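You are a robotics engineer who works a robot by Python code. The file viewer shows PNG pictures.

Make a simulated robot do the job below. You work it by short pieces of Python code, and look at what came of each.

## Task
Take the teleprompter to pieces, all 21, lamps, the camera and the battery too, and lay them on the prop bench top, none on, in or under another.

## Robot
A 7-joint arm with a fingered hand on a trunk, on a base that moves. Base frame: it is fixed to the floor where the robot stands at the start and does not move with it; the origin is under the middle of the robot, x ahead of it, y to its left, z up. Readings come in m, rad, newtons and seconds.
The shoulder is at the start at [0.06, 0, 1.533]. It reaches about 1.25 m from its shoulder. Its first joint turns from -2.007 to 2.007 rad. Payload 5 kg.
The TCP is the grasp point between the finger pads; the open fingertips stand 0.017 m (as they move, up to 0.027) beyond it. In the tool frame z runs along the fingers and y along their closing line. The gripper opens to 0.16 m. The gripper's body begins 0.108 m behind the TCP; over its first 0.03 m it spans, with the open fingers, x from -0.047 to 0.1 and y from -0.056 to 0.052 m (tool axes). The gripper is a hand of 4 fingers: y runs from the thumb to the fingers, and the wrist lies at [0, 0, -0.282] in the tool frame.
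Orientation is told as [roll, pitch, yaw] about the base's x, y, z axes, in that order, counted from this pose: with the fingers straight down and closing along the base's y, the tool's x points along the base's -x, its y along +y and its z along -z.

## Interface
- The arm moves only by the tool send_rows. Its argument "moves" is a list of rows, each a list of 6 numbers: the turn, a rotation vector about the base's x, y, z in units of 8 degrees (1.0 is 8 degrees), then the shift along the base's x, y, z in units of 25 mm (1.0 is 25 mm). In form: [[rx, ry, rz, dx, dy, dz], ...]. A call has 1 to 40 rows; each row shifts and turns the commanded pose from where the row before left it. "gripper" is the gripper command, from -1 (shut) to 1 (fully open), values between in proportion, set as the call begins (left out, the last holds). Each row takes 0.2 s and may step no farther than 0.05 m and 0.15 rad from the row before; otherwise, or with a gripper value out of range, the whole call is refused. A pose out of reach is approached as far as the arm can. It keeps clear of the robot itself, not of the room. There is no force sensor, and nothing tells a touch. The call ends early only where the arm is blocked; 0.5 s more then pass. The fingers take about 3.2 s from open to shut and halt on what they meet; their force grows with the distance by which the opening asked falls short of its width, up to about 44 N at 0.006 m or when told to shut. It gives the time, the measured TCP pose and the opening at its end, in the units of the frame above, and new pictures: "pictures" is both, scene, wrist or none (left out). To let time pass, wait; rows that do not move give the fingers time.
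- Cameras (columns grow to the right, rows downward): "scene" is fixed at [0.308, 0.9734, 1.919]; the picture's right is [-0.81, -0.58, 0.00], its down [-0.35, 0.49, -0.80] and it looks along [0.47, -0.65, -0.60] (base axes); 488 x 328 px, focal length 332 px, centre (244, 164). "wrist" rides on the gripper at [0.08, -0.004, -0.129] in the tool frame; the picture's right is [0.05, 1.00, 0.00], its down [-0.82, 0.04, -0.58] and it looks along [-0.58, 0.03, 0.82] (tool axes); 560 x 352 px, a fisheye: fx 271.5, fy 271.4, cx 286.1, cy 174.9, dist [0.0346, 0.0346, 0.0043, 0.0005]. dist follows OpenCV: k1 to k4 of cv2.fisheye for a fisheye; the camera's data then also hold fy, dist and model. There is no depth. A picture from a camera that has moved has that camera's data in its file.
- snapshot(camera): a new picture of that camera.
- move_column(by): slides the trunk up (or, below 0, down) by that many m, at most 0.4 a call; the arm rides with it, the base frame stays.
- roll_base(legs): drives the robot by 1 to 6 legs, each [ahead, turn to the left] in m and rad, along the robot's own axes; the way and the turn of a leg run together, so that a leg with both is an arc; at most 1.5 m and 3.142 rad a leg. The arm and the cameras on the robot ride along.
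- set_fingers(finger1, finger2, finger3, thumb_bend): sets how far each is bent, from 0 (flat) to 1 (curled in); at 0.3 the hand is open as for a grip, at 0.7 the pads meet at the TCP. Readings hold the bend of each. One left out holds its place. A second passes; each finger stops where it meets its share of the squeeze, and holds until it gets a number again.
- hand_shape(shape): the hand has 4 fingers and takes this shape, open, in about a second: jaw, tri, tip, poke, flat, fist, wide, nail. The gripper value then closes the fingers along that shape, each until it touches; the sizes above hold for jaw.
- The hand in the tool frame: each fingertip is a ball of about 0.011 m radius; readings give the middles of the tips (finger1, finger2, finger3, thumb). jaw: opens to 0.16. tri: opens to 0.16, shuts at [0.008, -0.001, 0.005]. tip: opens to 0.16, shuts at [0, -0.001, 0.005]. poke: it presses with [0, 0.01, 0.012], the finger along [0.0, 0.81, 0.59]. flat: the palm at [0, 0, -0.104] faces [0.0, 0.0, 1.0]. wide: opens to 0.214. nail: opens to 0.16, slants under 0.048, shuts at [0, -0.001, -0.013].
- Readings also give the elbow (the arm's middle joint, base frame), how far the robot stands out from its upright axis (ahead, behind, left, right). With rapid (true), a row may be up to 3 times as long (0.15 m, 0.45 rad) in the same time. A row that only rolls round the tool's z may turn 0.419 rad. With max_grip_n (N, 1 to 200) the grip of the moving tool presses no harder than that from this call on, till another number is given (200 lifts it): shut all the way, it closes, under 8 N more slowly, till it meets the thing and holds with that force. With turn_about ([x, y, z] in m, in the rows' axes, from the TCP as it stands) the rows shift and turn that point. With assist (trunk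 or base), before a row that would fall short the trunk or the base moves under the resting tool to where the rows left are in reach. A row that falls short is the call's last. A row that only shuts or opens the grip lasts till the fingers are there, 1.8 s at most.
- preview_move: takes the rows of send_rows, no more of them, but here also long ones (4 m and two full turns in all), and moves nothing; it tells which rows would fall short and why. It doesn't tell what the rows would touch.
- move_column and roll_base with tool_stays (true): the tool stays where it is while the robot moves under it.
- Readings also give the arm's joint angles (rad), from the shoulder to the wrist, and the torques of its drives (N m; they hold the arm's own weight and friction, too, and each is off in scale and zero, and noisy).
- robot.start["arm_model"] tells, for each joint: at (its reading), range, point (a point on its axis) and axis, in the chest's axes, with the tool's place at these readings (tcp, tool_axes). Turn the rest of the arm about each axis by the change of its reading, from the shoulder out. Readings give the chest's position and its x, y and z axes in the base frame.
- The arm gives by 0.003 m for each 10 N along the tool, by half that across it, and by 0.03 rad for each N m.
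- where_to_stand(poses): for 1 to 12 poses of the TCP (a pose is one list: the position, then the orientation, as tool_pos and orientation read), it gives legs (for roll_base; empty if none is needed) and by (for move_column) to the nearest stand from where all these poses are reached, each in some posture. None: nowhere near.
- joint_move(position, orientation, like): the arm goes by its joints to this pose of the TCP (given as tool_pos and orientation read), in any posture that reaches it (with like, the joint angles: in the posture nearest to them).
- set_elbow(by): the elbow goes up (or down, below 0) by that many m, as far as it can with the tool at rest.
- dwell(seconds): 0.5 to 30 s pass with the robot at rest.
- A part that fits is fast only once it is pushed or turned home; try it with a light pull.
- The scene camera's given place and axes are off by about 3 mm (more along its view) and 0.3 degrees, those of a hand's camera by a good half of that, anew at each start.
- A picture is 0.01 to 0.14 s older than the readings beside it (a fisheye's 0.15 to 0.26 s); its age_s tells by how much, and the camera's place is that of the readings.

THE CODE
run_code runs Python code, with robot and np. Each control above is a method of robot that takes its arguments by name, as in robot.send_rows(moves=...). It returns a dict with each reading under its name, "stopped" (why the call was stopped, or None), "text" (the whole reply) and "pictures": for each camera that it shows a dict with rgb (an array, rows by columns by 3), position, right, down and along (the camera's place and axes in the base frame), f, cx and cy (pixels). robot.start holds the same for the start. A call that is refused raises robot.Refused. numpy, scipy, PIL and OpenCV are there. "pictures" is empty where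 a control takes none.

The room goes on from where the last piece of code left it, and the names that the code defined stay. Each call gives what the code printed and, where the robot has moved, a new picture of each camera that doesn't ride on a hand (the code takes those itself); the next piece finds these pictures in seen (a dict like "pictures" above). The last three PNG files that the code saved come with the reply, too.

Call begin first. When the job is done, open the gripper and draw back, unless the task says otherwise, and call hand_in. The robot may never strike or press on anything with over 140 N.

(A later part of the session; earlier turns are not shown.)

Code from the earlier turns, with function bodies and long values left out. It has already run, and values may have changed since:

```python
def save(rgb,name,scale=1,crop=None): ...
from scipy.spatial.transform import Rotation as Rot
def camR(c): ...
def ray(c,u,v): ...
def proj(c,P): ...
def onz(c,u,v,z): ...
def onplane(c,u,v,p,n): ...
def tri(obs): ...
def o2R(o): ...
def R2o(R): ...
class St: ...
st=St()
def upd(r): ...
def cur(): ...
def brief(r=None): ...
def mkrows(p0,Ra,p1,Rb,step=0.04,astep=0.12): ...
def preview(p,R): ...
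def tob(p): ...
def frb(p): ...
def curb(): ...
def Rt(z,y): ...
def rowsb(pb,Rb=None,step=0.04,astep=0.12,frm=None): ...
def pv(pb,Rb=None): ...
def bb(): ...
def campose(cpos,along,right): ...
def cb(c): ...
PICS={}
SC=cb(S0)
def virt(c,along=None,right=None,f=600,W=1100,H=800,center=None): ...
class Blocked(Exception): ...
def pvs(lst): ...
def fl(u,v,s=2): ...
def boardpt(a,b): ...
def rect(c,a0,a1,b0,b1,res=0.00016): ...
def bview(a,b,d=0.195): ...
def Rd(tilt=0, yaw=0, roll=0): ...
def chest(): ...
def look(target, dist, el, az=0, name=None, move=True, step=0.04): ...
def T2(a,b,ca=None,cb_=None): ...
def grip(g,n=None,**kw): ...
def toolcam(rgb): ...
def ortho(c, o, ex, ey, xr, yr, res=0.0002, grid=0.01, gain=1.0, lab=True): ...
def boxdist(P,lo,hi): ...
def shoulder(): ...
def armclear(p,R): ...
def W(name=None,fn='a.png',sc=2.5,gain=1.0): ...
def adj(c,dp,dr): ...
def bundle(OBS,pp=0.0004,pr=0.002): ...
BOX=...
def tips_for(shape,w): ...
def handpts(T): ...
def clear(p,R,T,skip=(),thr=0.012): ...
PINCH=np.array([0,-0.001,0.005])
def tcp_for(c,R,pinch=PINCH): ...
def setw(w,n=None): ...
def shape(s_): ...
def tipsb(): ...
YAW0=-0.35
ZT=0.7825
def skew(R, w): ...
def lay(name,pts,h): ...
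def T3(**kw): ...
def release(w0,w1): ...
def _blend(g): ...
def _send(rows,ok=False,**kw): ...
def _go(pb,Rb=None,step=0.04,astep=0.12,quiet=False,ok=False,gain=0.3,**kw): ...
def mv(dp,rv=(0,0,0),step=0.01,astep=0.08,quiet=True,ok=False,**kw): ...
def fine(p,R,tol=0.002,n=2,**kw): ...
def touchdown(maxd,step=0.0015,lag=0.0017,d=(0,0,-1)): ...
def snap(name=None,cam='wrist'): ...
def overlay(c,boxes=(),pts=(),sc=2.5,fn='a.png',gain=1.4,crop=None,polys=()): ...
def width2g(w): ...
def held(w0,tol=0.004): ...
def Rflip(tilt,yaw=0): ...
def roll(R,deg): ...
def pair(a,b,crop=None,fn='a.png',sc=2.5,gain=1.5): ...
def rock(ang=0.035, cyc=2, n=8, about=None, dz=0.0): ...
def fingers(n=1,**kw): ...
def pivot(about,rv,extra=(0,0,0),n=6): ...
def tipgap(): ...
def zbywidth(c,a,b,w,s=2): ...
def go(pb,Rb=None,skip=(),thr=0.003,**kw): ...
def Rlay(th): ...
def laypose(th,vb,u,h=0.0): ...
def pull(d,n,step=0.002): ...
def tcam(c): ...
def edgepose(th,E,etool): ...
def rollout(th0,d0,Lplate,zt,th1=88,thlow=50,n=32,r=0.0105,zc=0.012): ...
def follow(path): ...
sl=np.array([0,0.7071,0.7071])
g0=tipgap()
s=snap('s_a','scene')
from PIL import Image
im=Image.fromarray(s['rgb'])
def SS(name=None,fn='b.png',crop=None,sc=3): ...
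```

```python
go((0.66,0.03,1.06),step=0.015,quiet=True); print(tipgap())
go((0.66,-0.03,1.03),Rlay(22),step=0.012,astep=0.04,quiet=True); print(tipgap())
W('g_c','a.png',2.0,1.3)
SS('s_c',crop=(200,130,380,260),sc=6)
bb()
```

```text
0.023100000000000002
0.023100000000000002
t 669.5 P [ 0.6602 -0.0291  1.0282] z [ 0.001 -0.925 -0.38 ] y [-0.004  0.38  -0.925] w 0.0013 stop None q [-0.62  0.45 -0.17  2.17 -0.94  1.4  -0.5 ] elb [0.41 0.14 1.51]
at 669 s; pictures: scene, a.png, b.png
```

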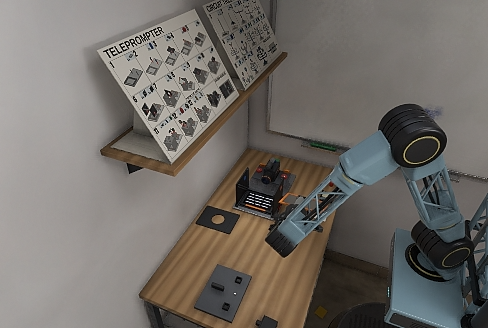

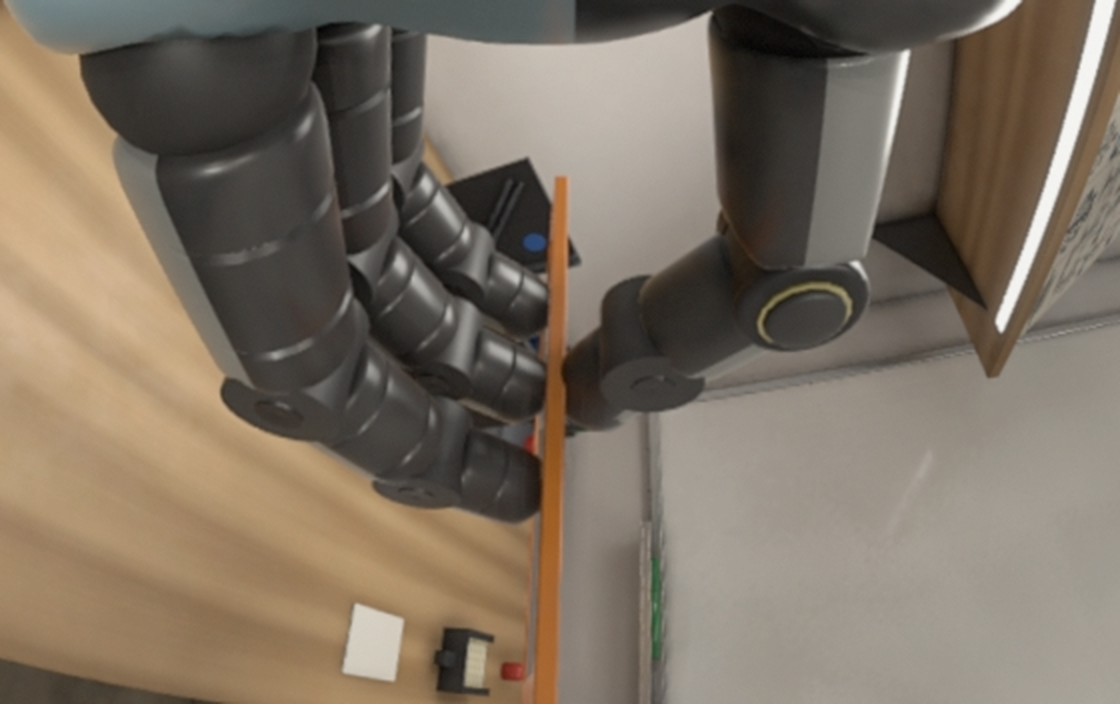

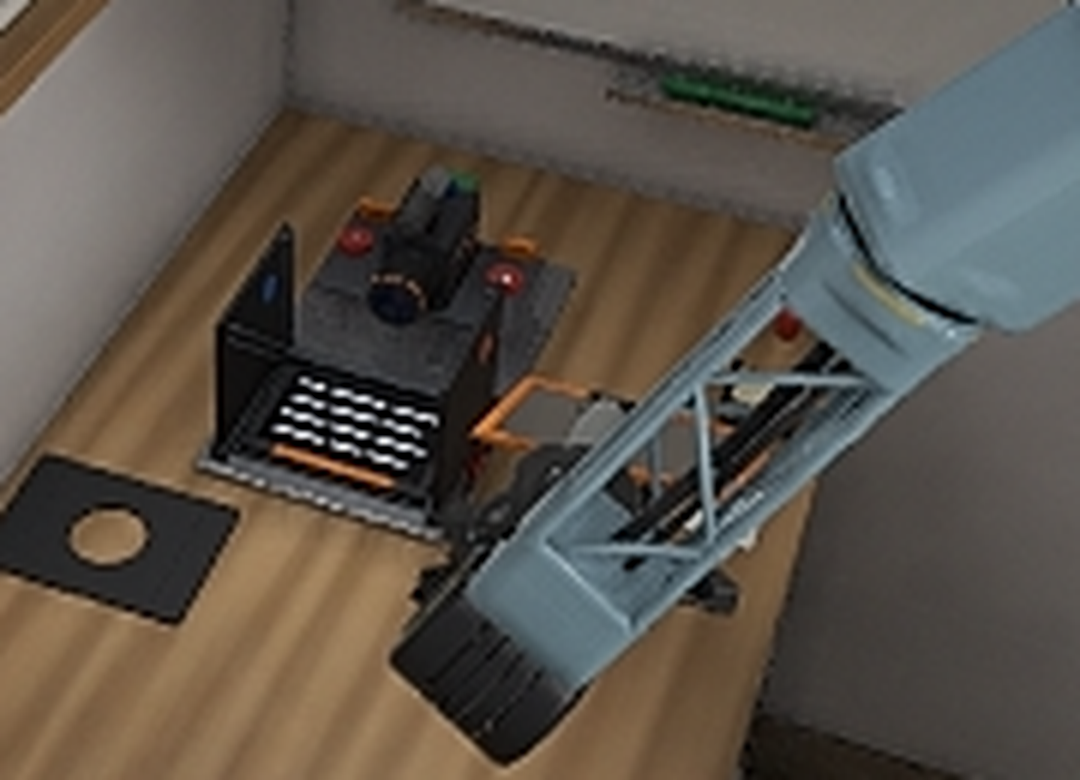

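```python
s=PICS['s_c']; p,R=curb()
print(s['position'], SC['position'])
sc_=dict(SC); sc_['rgb']=s['rgb']
for nm,(x,y) in dict(top=(472,433),bot=(533,376)).items():
    u_,v_=200+x/6-0.5,130+y/6-0.5
    for uu in (0.745,0.747):
        P=onplane(sc_,u_,v_,(uu,0,0),(1,0,0)); print(nm,P.round(4),(R.T@(P-p)).round(4))
    P=onplane(sc_,u_,v_,p+R@np.array([0,0.0,0]),R[:,1]); print(nm,'plane',P.round(4),(R.T@(P-p)).round(4))
c=PICS['g_c']; a=np.rot90(c['rgb'],2)
save(a[150:352,220:340],'a.png',6)
print(st.r['fingertips'],st.r['bend'])
```

```text
[0.5148 0.8817 1.919 ] [0.5148 0.8817 1.919 ]
top [0.745  0.0228 1.0785] [-0.0848 -0.0271 -0.067 ]
top [0.747  0.0153 1.0712] [-0.0868 -0.0232 -0.0573]
top plane [ 0.7589 -0.029   1.0279] [-0.0987  0.      0.0001]
bot [ 0.745  -0.1242  1.003 ] [-0.0847 -0.0131  0.0976]
bot [ 0.747  -0.1329  0.9951] [-0.0867 -0.0091  0.1087]
bot plane [ 0.7515 -0.1527  0.9771] [-0.0912 -0.      0.1338]
[[0.0304, 0.0092, 0.0057], [0.0006, 0.0102, 0.0063], [-0.0305, 0.0103, 0.0057], [0.0007, -0.0129, 0.0042]] [0.7, 0.7, 0.7, 0.69]
at 669 s; pictures: a.png
```

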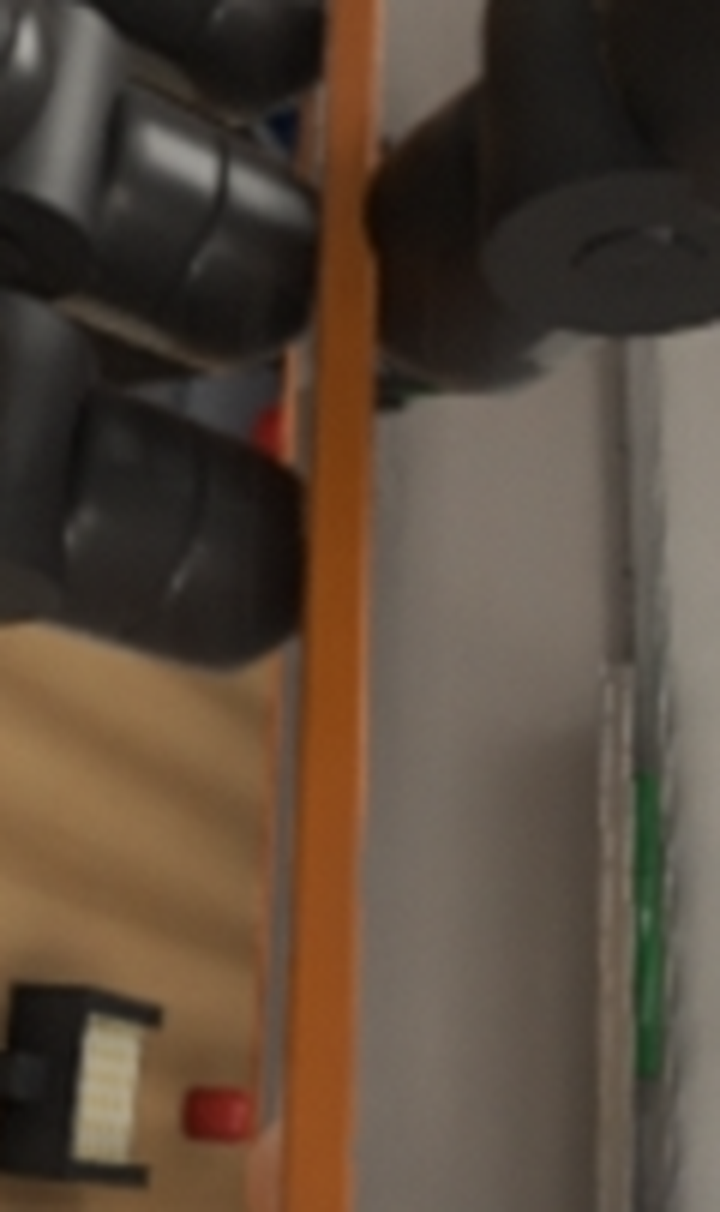

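```python
tc=tcam(PICS['g_c'])
def rawz(x,y,x0=220,y0=150,s=6): return 559.5-(x0+x/s),351.5-(y0+y/s)
for nm,(x,y) in dict(b1=(286,360),b2=(266,680),b3=(253,1100),corner=(248,1135),t1l=(322,100),t1r=(375,100),t2l=(290,1100),t2r=(355,1100)).items():
    for zz in ((0.15,0.16,0.17) if nm[0]!='t' else (-0.003,)):
        print(nm,zz,onplane(tc,*rawz(x,y),(0,0,zz),(0,0,1)).round(4))
# far top corner
print('far top',onplane(tc,*fl(561,177),(0,0,-0.003),(0,0,1)).round(4))
```

```text
b1 0.15 [-0.0659  0.0105  0.15  ]
b1 0.16 [-0.0713  0.011   0.16  ]
b1 0.17 [-0.0766  0.0115  0.17  ]
b2 0.15 [-0.0018  0.0102  0.15  ]
b2 0.16 [-0.0049  0.0107  0.16  ]
b2 0.17 [-0.0079  0.0112  0.17  ]
b3 0.15 [0.0703 0.0078 0.15  ]
b3 0.16 [0.0699 0.0082 0.16  ]
b3 0.17 [0.0694 0.0086 0.17  ]
corner 0.15 [0.076  0.0082 0.15  ]
corner 0.16 [0.0758 0.0086 0.16  ]
corner 0.17 [0.0756 0.0091 0.17  ]
t1l -0.003 [-0.0125  0.0011 -0.003 ]
t1r -0.003 [-0.0128 -0.004  -0.003 ]
t2l -0.003 [ 0.077  -0.0011 -0.003 ]
t2r -0.003 [ 0.0768 -0.0057 -0.003 ]
far top [-0.0879 -0.0004 -0.003 ]
at 669 s; pictures: none, as the robot has not moved
```

```python
etool=np.array([0,0.0105,0.155]); E=np.array([0.662,-0.115,ZT+0.016])
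p,R=edgepose(20,E,etool); print(p, clear(p-[0,0,0.03],R,st.r['fingertips']))
go(p+[0,0,0.06],R,step=0.012,quiet=True); go(p,R,step=0.008,quiet=True); print(tipgap())
ims=[]
def strip(name):
    c=snap(name); a=np.rot90(c['rgb'],2); return (255*(a[200:352,245:295]/255.)**(1/1.3)).astype(np.uint8)
ims.append(strip('g_d0'))
for i in range(4):
    mv((0,0,-0.005),step=0.0025); ims.append(strip('g_d%d'%(i+1))); print(curb()[0],st.cmd[0],tipgap())
save(np.hstack(ims),'a.png',6)
```

```text
[0.662  0.0271 0.8614] []
0.023100000000000002
[0.6623 0.0284 0.8564] [0.6618 0.0271 0.8562] 0.023100000000000002
[0.6619 0.0285 0.8498] [0.6618 0.0271 0.8512] 0.023100000000000002
[0.6626 0.0288 0.8454] [0.6618 0.0271 0.8462] 0.023100000000000002
[0.6614 0.0269 0.8417] [0.6618 0.0271 0.8412] 0.023100000000000002
at 679 s; pictures: scene, a.png
```

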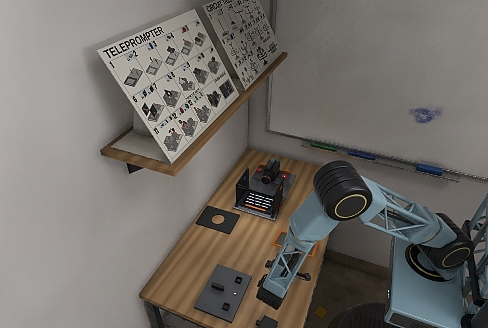

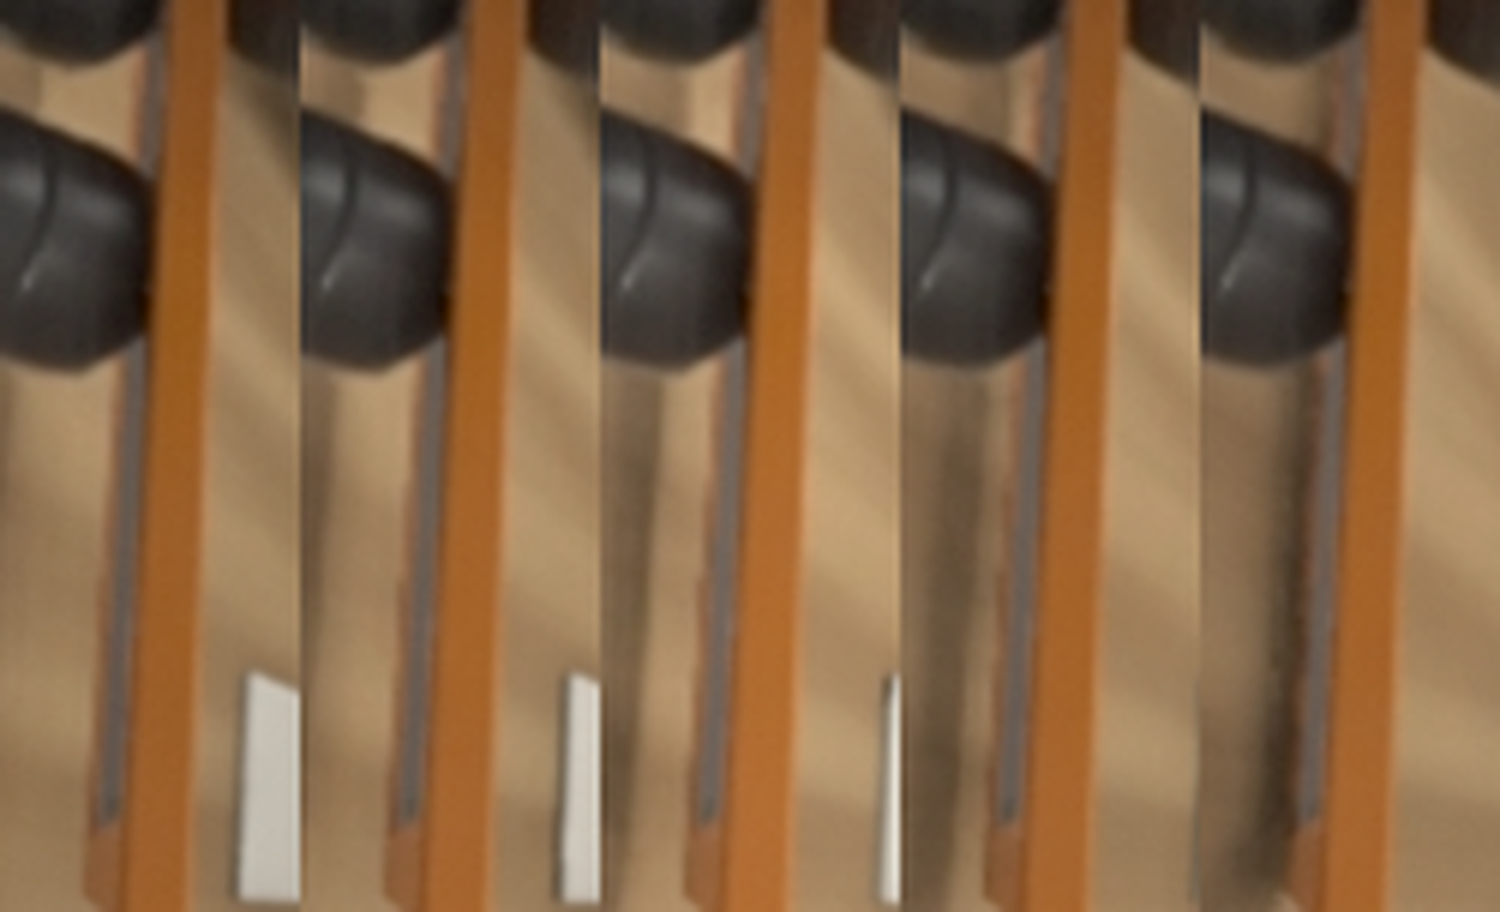

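```python
ims=[strip('g_e0')]
for i in range(3):
    mv((0,0,-0.002),step=0.002); ims.append(strip('g_e%d'%(i+1))); print(curb()[0],st.cmd[0],tipgap())
save(np.hstack(ims),'a.png',6)
W('g_e','b.png',2,1.3)
```

```text
[0.6627 0.0282 0.8383] [0.6618 0.0271 0.8392] 0.023100000000000002
[0.663  0.0281 0.8375] [0.6618 0.0271 0.8372] 0.023100000000000002
[0.662  0.0274 0.8335] [0.6618 0.0271 0.8352] 0.023100000000000002
at 684 s; pictures: scene, a.png, b.png
```

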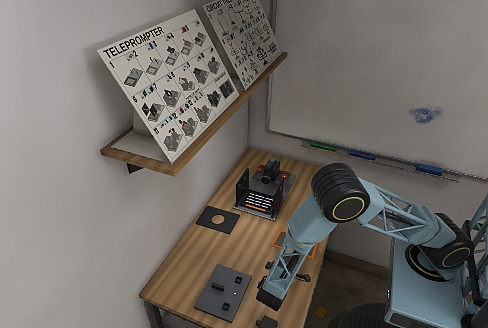

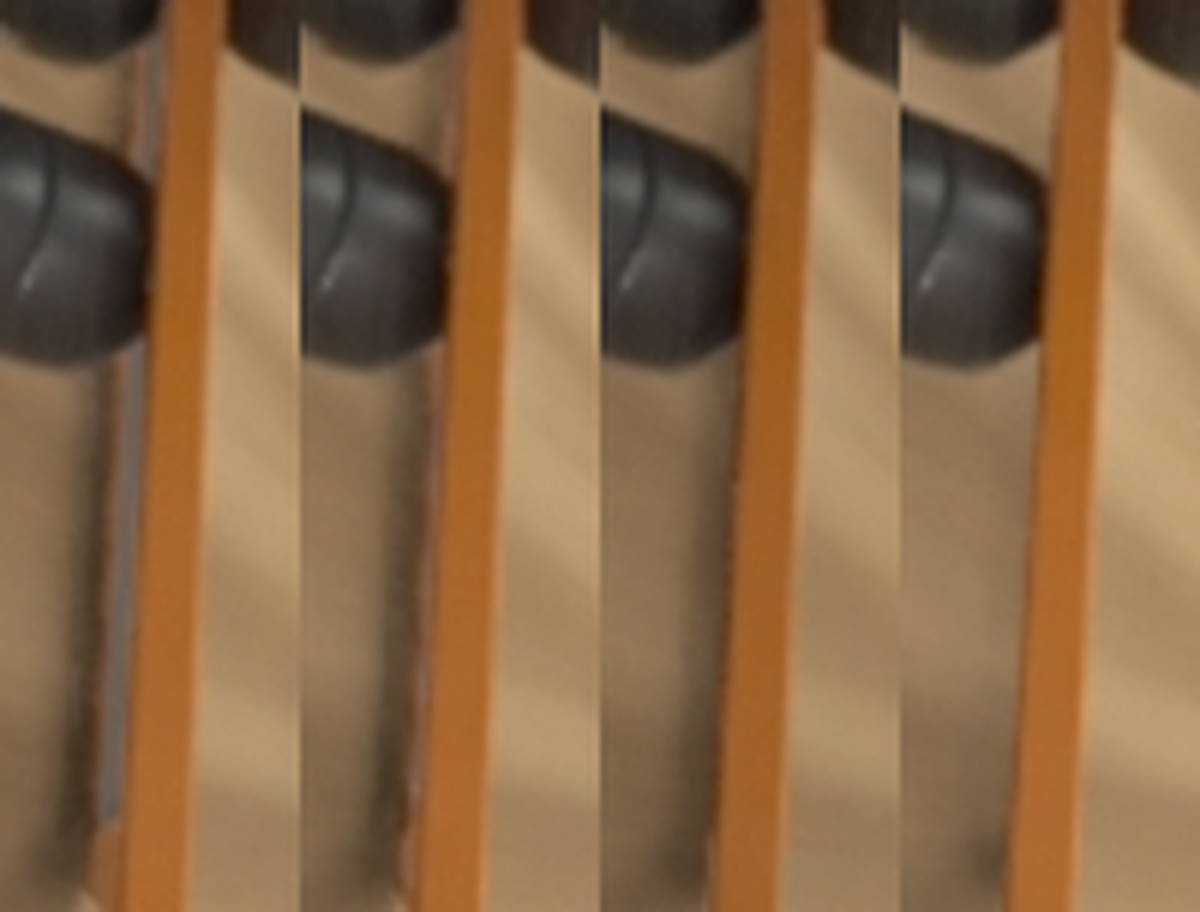

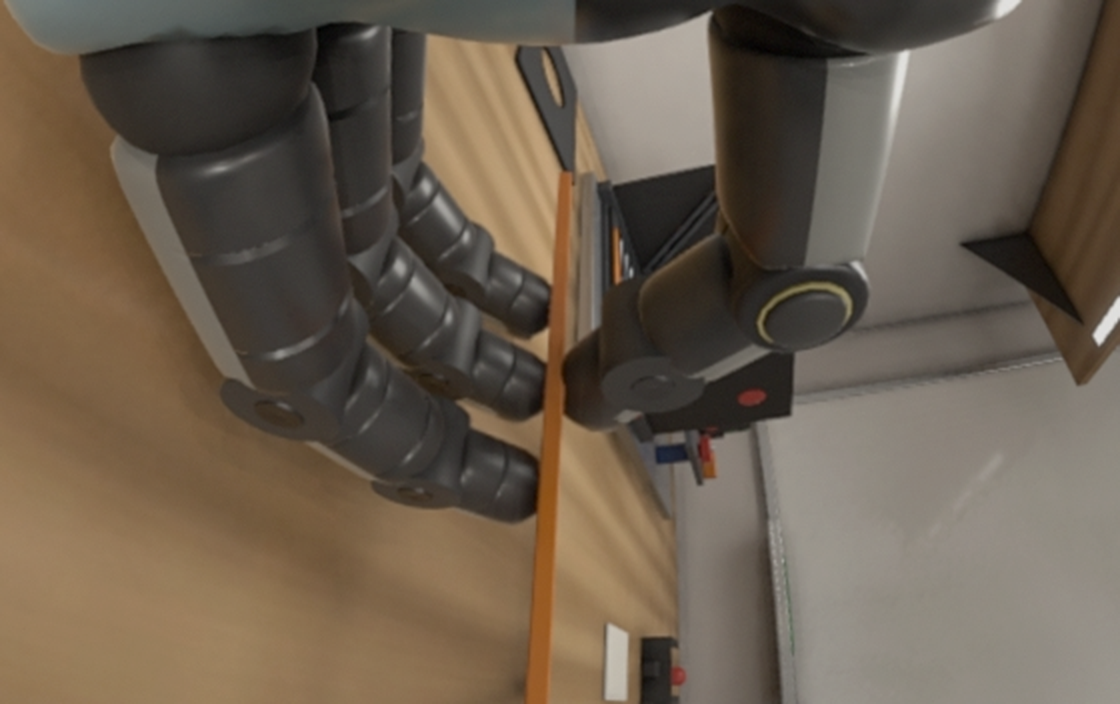

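```python
fingers(thumb_bend=0.6)
fingers(3,thumb_bend=0.05)
W('g_f','a.png',2,1.3)
path=rollout(20,0.139,0.148,0.782)
for x in path[::4]+[path[-1]]: print(np.round(x[0],4),np.round(x[2:],1),clear(x[0],x[1],st.r['fingertips'],thr=0.004))
print(pvs([(x[0],x[1]) for x in path[3::4]]))
```

```text
[0.7, 0.7, 0.7, 0.6] [[0.0303, 0.01, 0.0057], [0.0006, 0.0102, 0.0063], [-0.0298, 0.0099, 0.0057], [0.0002, -0.0307, 0.0033]]
[0.7, 0.7, 0.7, 0.24] [[0.0303, 0.01, 0.0057], [0.0006, 0.0102, 0.0063], [-0.0298, 0.0099, 0.0057], [-0.0004, -0.1152, -0.0083]]
[0.6618 0.028  0.8332] [22.1 20.8 20.8] []
[0.6618 0.0308 0.8249] [30.6 16.9 16.9] []
[0.6618 0.0329 0.8163] [39.1 13.2 13.2] []
[0.6618 0.0345 0.8075] [47.6  9.7  9.7] [('table', 'f2.0', 2.4)]
[0.6618 0.0349 0.8045] [56.1  8.7  8.8] [('table', 'f2.0', 0.1)]
[0.6618 0.035  0.8036] [64.6  8.6 17.3] [('table', 'f2.0', 0.1)]
[0.6618 0.0351 0.8026] [73.1  8.3 25.8] [('table', 'f2.0', 0.1)]
[0.6618 0.0354 0.8013] [81.6  8.  34.3] [('table', 'f2.0', 0.1)]
[0.6618 0.0357 0.8002] [88.   7.8 40.6] [('table', 'f2.0', 0.1)]
8 every row is in reach
at 689 s; pictures: scene, a.png
```

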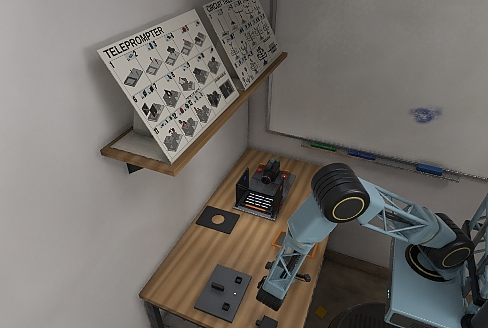

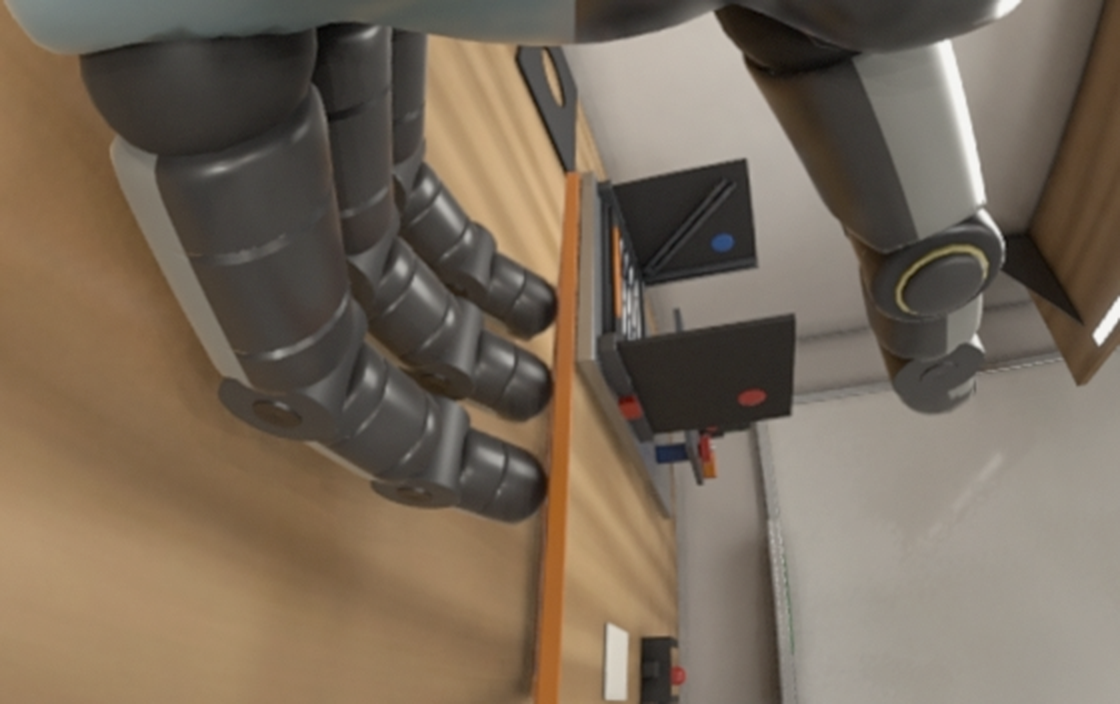

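```python
follow(path[:16]); W('g_g','a.png',2,1.3)
p2=[(x[0]+np.array([0,0.004*(i+1)/16,0]),x[1]) for i,x in enumerate(path[16:])]
follow(p2); W('g_h','b.png',2,1.3); bb()
```

```text
t 697.2 P [0.6616 0.0385 0.7984] z [ 0.001 -0.043 -0.999] y [-0.008  0.999 -0.043] w 0.115 stop None q [ 0.19  0.52  0.35  2.31 -0.57  0.4  -0.92] elb [ 0.48 -0.05  1.5 ]
at 697 s; pictures: scene, a.png, b.png
```

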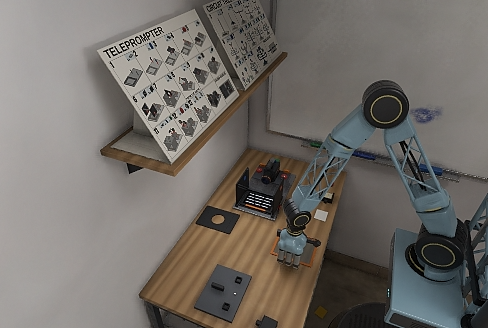

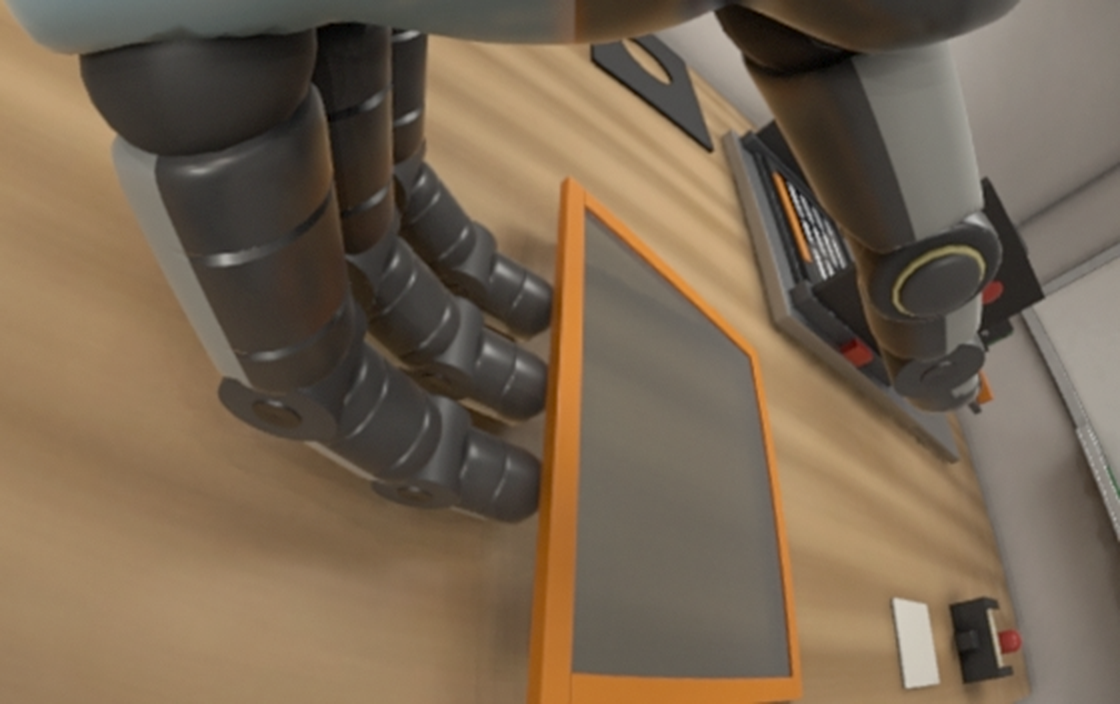

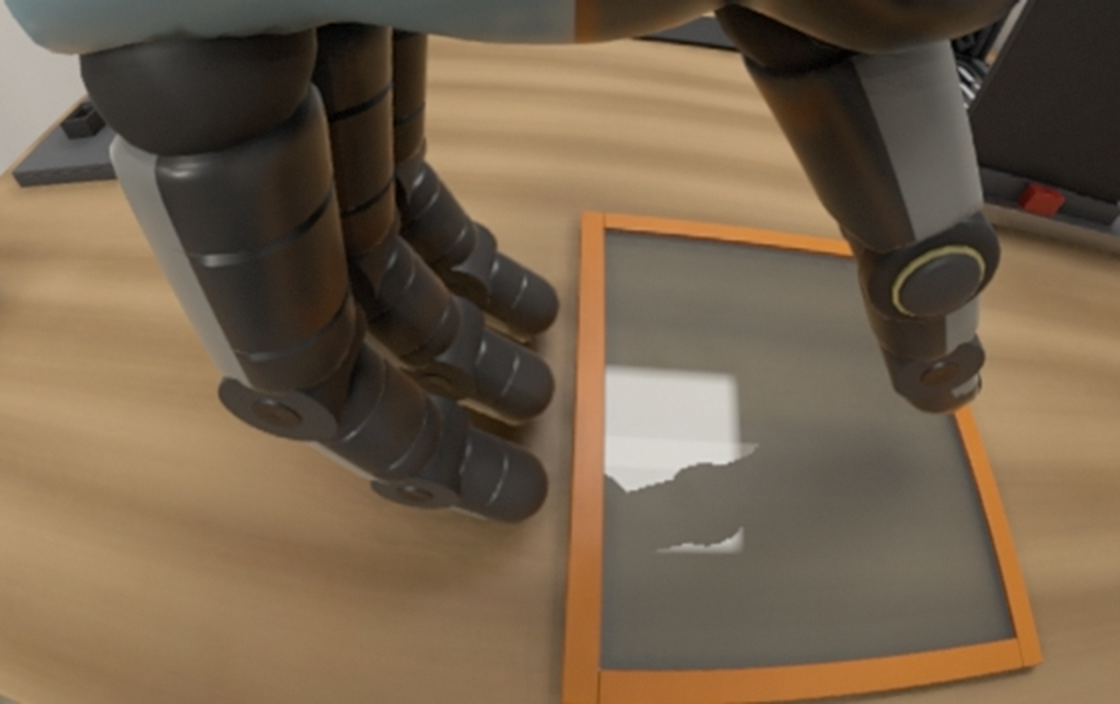

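```python
c=PICS['g_h']
pts=[onz(c,*fl(*q),ZT+0.005) for q in [(583,212),(1041,661)]]; print(np.round(pts,4))
mv((0,0.008,0.004),step=0.004); mv((0,0,0.10),step=0.02)
shape('jaw')
go((0.66,0.0,0.98),Rd(0,0),quiet=True)
c=W('g_i','a.png',2,1.3)
lay('glass_',[(0.574,-0.117,0),(0.75,0.033,0)],0.006)
overlay(c,['glass_','white_','base','sideN'],sc=2)
```

```text
[[ 0.7481  0.0292  0.7875]
 [ 0.5762 -0.1169  0.7875]]
glass_ [[0.574, -0.117, 0.782], [0.75, 0.033, 0.788]]
at 702 s; pictures: scene, a.png
```

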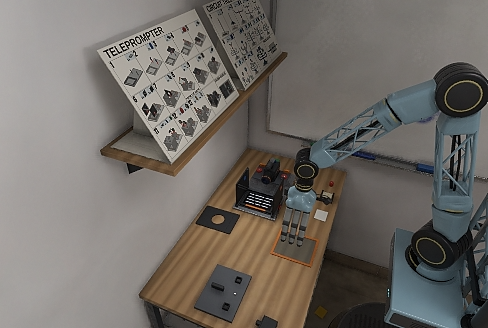

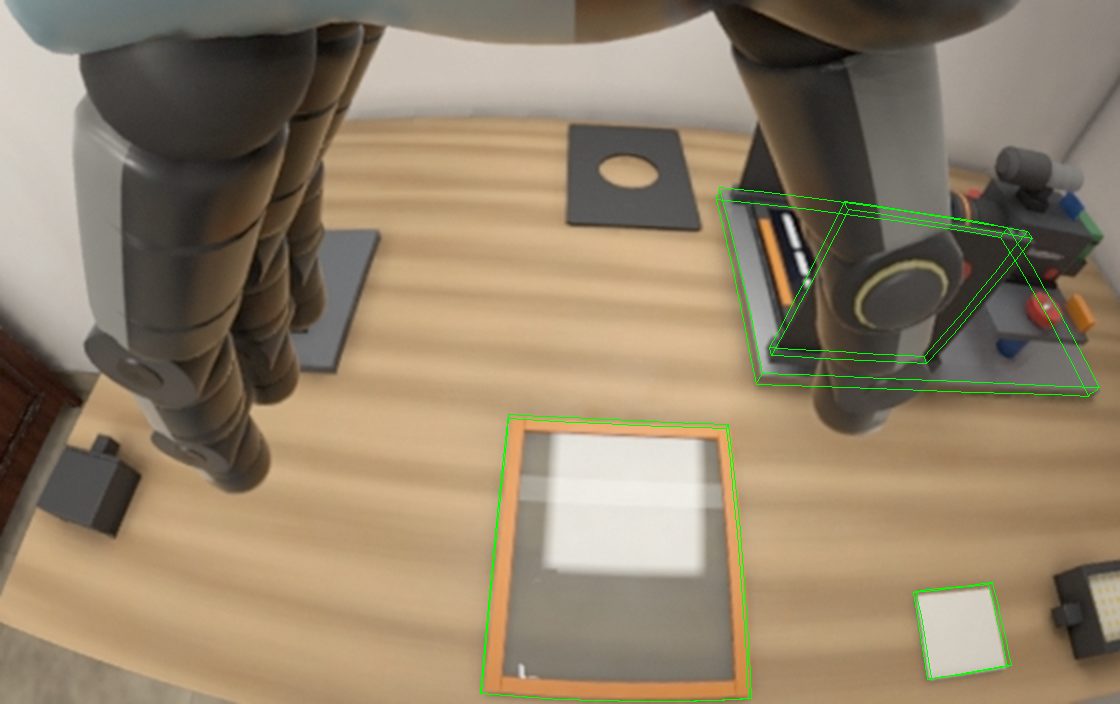

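```python
print([ (j['range']) for j in robot.start['arm_model']['joints']] if 'joints' in robot.start['arm_model'] else robot.start['arm_model'])
Rw=Rd(0,-90+YAW0)
go((0.72,-0.12,1.02),Rd(0,-45),quiet=True)
go((0.8085,-0.2265,0.99),Rw,quiet=True)
setw(0.03)
fine(np.array((0.8085,-0.2265,0.965)),Rw)
c=snap('w_a'); overlay(c,['sideN','sideF','grooveN','grooveF','base'],sc=2.5)
print(armclear(*st.cmd))
```

```text
{'at': [0.99972, 0.7854, 0.12863, 2.07729, -0.31765, 0.29688, -2.17485], 'range': [[-1.95477, 1.95477], [-0.31416, 2.70526], [-2.56563, 2.56563], [0.03491, 2.56563], [-2.86234, 2.86234], [-2.00713, 2.00713], [-3.00197, 3.00197]], 'point': [[0.0599, 0.0002, -0.0999], [0.0599, 0.0002, 0.0001], [0.1171, -0.0889, 0.106], [0.2717, -0.3192, 0.3228], [0.3319, -0.3772, 0.1939], [0.4072, -0.4294, -0.1058], [0.4072, -0.4295, -0.1758]], 'axis': [[0.0001, -0.0001, -1.0], [0.8413, 0.5406, 0.0], [0.3822, -0.5948, 0.7072], [0.7853, 0.6125, 0.0907], [0.2405, -0.1667, -0.9562], [0.5677, 0.8232, -0.0008], [-0.0003, -0.0007, -1.0]], 'slides': [False, False, False, False, False, False, False], 'tcp': [0.4071, -0.4296, -0.3875], 'tool_axes': [[-1.0, -0.0004, 0.0003], [-0.0004, 1.0, -0.0007], [-0.0003, -0.0007, -1.0]]}
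t 710.3 P [ 0.8094 -0.228   0.9646] z [-0.003 -0.001 -1.   ] y [ 1.    -0.005 -0.003] w 0.0291 stop None q [ 0.51  0.49  0.21  1.78 -0.13  0.89 -0.24] elb [ 0.44 -0.13  1.5 ]
(0.118, 0.256)
at 711 s; pictures: scene, a.png
```

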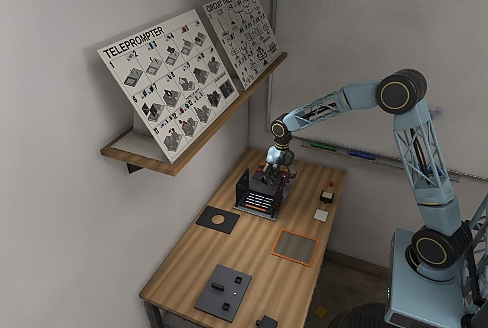

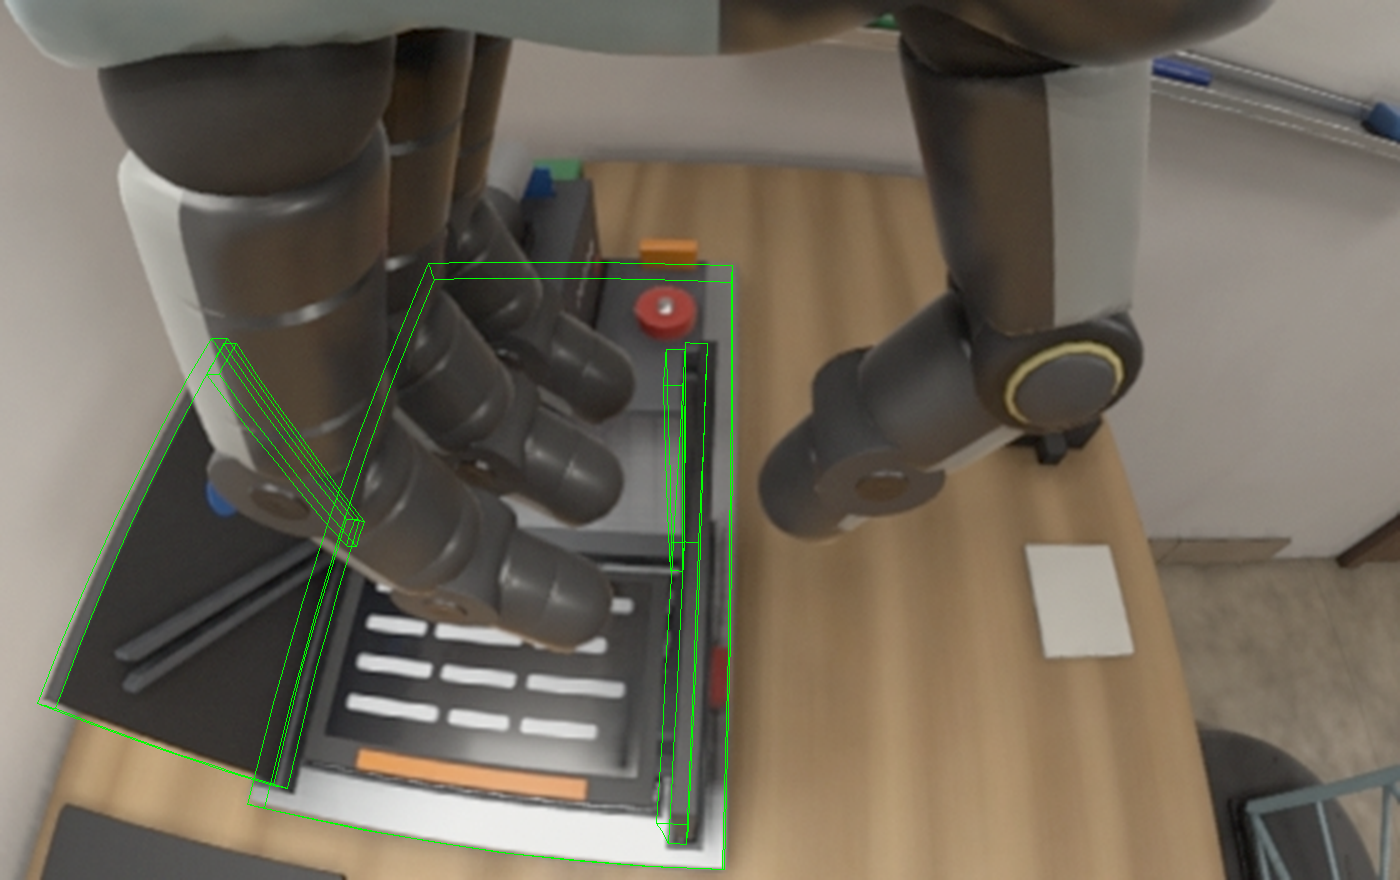

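```python
c=PICS['w_a']
a=ortho(c,(0,0,0.935),(1,0,0),(0,1,0),(0.84,0.78),(-0.31,-0.14),res=0.0002,gain=1.8)
b=ortho(c,(0,0,0.807),(1,0,0),(0,1,0),(1.0,0.78),(-0.31,-0.14),res=0.0002,gain=1.8)
save(np.hstack([a,b]),'a.png',1)
```

```text
at 711 s; pictures: a.png
```

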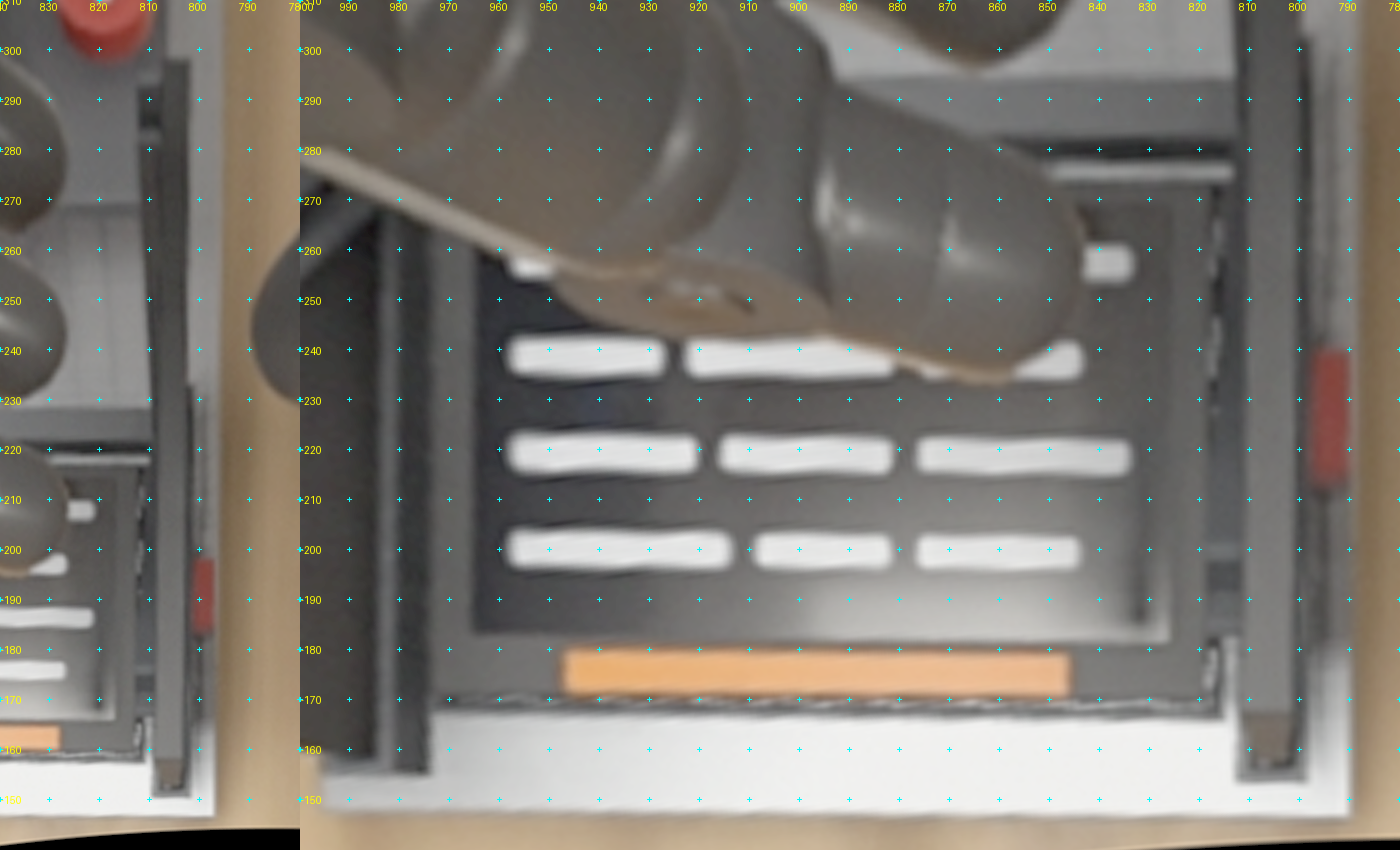

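```python
BOX['sideN']=((0.802,-0.298,0.795),(0.808,-0.158,0.935)); BOX['grooveN']=((0.808,-0.294,0.8),(0.813,-0.280,0.935))
setw(0.022)
fine(np.array((0.806,-0.228,0.9315)),Rw,step=0.008)
setw(0,22); print(st.r['gripper_width'],tipgap(),st.r['fingertips']); bb()
c0=snap('w_b'); g0=tipgap()
pull((0,0,1),5,0.002)
c1=snap('w_c'); print(tipgap())
a=ortho(c0,(0,0,0.795),(1,0,0),(0,1,0),(0.90,0.77),(-0.31,-0.13),res=0.0002,gain=1.8)
b=ortho(c1,(0,0,0.795),(1,0,0),(0,1,0),(0.90,0.77),(-0.31,-0.13),res=0.0002,gain=1.8)
save(np.hstack([a,b]),'a.png',1)
SS('s_d',crop=(220,140,320,230),sc=8)
```

```text
t 713.6 P [ 0.8068 -0.2284  0.9305] z [-0.003  0.001 -1.   ] y [ 1.    -0.005 -0.003] w 0.0218 stop None q [ 0.51  0.52  0.2   1.81 -0.14  0.83 -0.23] elb [ 0.45 -0.14  1.5 ]
0.0026 0.024100000000000003 [[0.0304, 0.0096, 0.0064], [-0.0001, 0.0099, 0.006], [-0.0297, 0.0105, 0.0058], [0.0, -0.0142, 0.004]]
t 715.9 P [ 0.8061 -0.2286  0.9307] z [ 0.     0.001 -1.   ] y [ 1.    -0.005  0.   ] w 0.0026 stop None q [ 0.51  0.52  0.2   1.81 -0.13  0.82 -0.23] elb [ 0.45 -0.14  1.5 ]
lag mm [-0.5, 0.1, -0.0, 1.3, -1.0] w 0.0024
0.024100000000000003
at 720 s; pictures: scene, a.png, b.png
```

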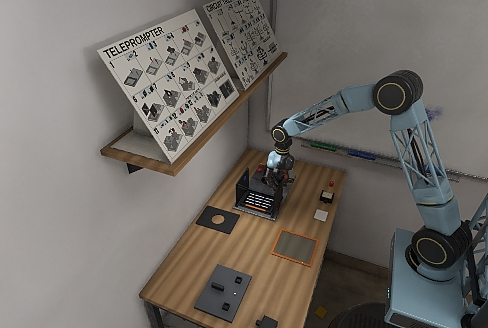

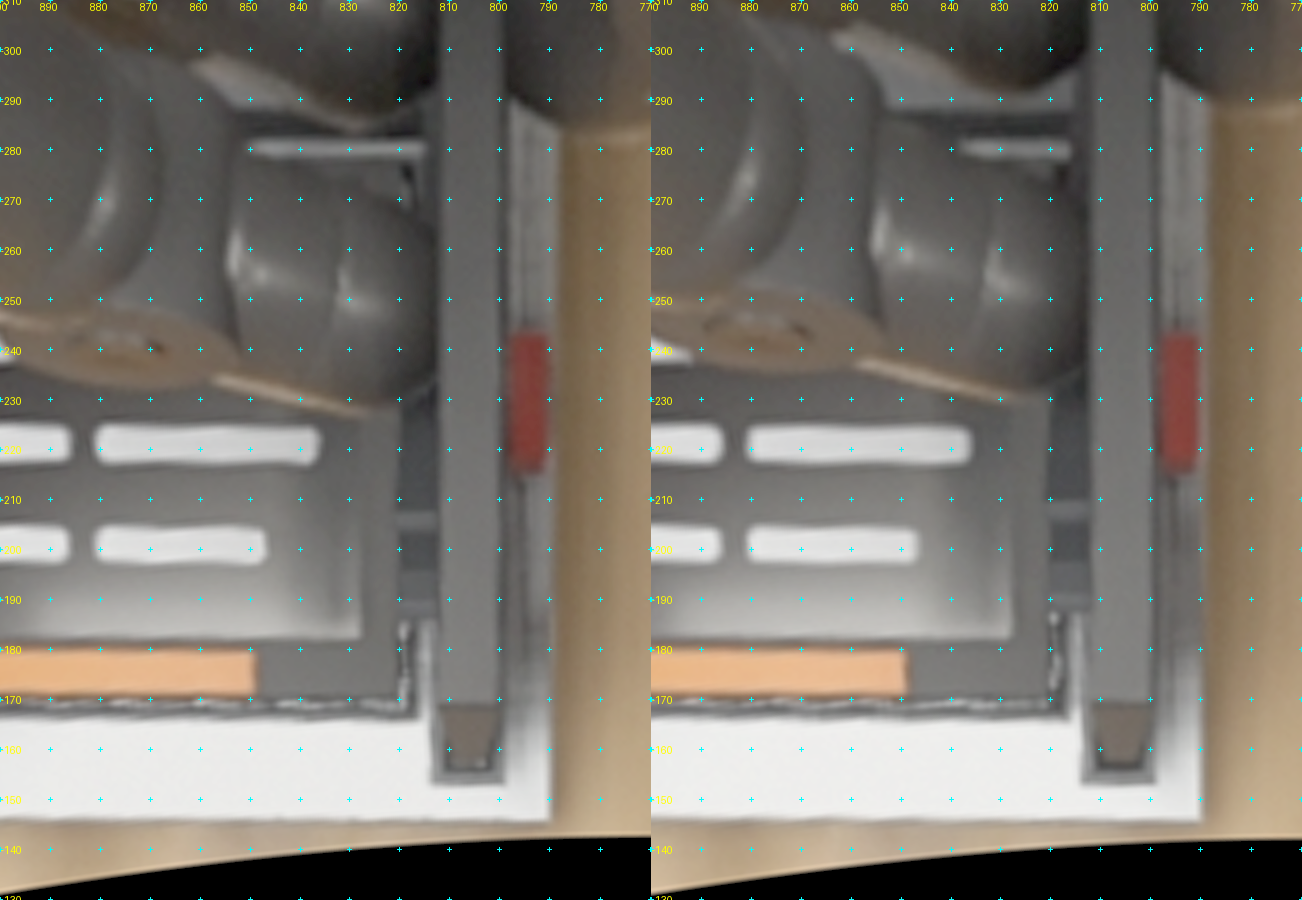

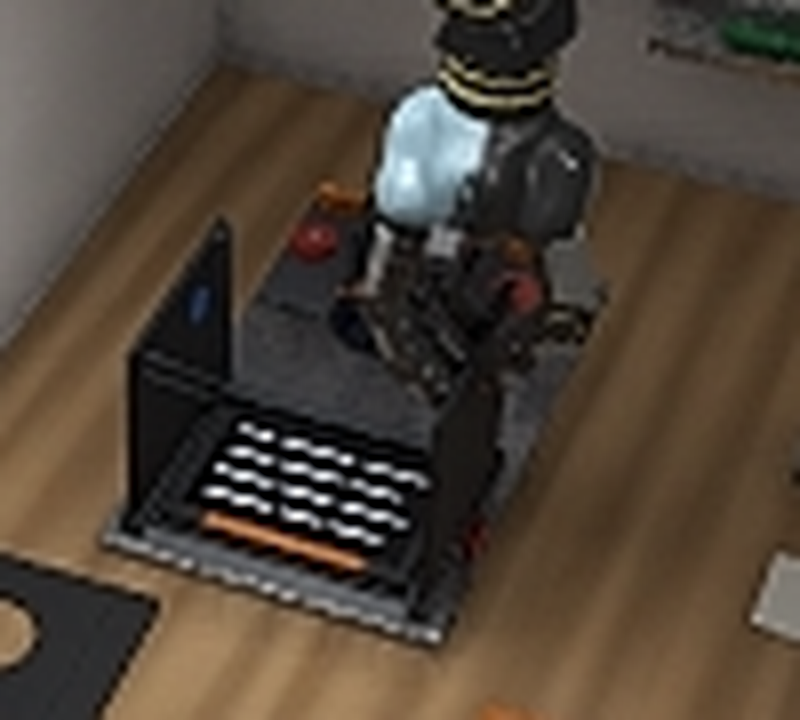

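```python
pull((0,0,1),4,0.005)
mv((0,0,0.03),step=0.01); print(tipgap())
for k in ('sideN','grooveN'): del BOX[k]
def Rlayu(th,yaw=-90): return Rot.from_euler('z',yaw+90,degrees=True).as_matrix()@Rot.from_euler('y',-(90-th),degrees=True).as_matrix()@Rd(0,-90)
print(Rlayu(24).round(2))
et=np.array([0,-0.002,0.136])
E=np.array([1.118,0.10,ZT+0.012]); R=Rlayu(24); p=E-R@et; print(p,clear(p-[0,0,0.012],R,st.r['fingertips'],thr=0.03))
print(pvs([((0.80,0.10,1.0),Rd(0,-90)),((0.90,0.10,0.95),R),(p,R)]))
go((0.80,-0.05,1.0),step=0.015,quiet=True)
go((0.82,0.10,1.0),Rd(0,-90),step=0.015,quiet=True); print(tipgap())
go((0.95,0.10,0.93),R,step=0.012,astep=0.05,quiet=True); print(tipgap())
W('w_d','a.png',2,1.3); bb()
```

```text
lag mm [-1.0, 0.4, 1.6, 1.0] w 0.0024
0.0232
[[-0.    0.41  0.91]
 [ 1.    0.    0.  ]
 [-0.    0.91 -0.41]]
[0.9946 0.1    0.8516] [('table', 'th.2', 13.6)]
7 every row is in reach
0.0232
0.0238
t 736.1 P [0.9493 0.1013 0.9297] z [ 0.913 -0.    -0.408] y [ 0.408 -0.     0.913] w 0.0026 stop None q [-0.61  0.66 -0.46  2.21  0.13 -0.79  0.26] elb [0.48 0.17 1.45]
at 736 s; pictures: scene, a.png
```

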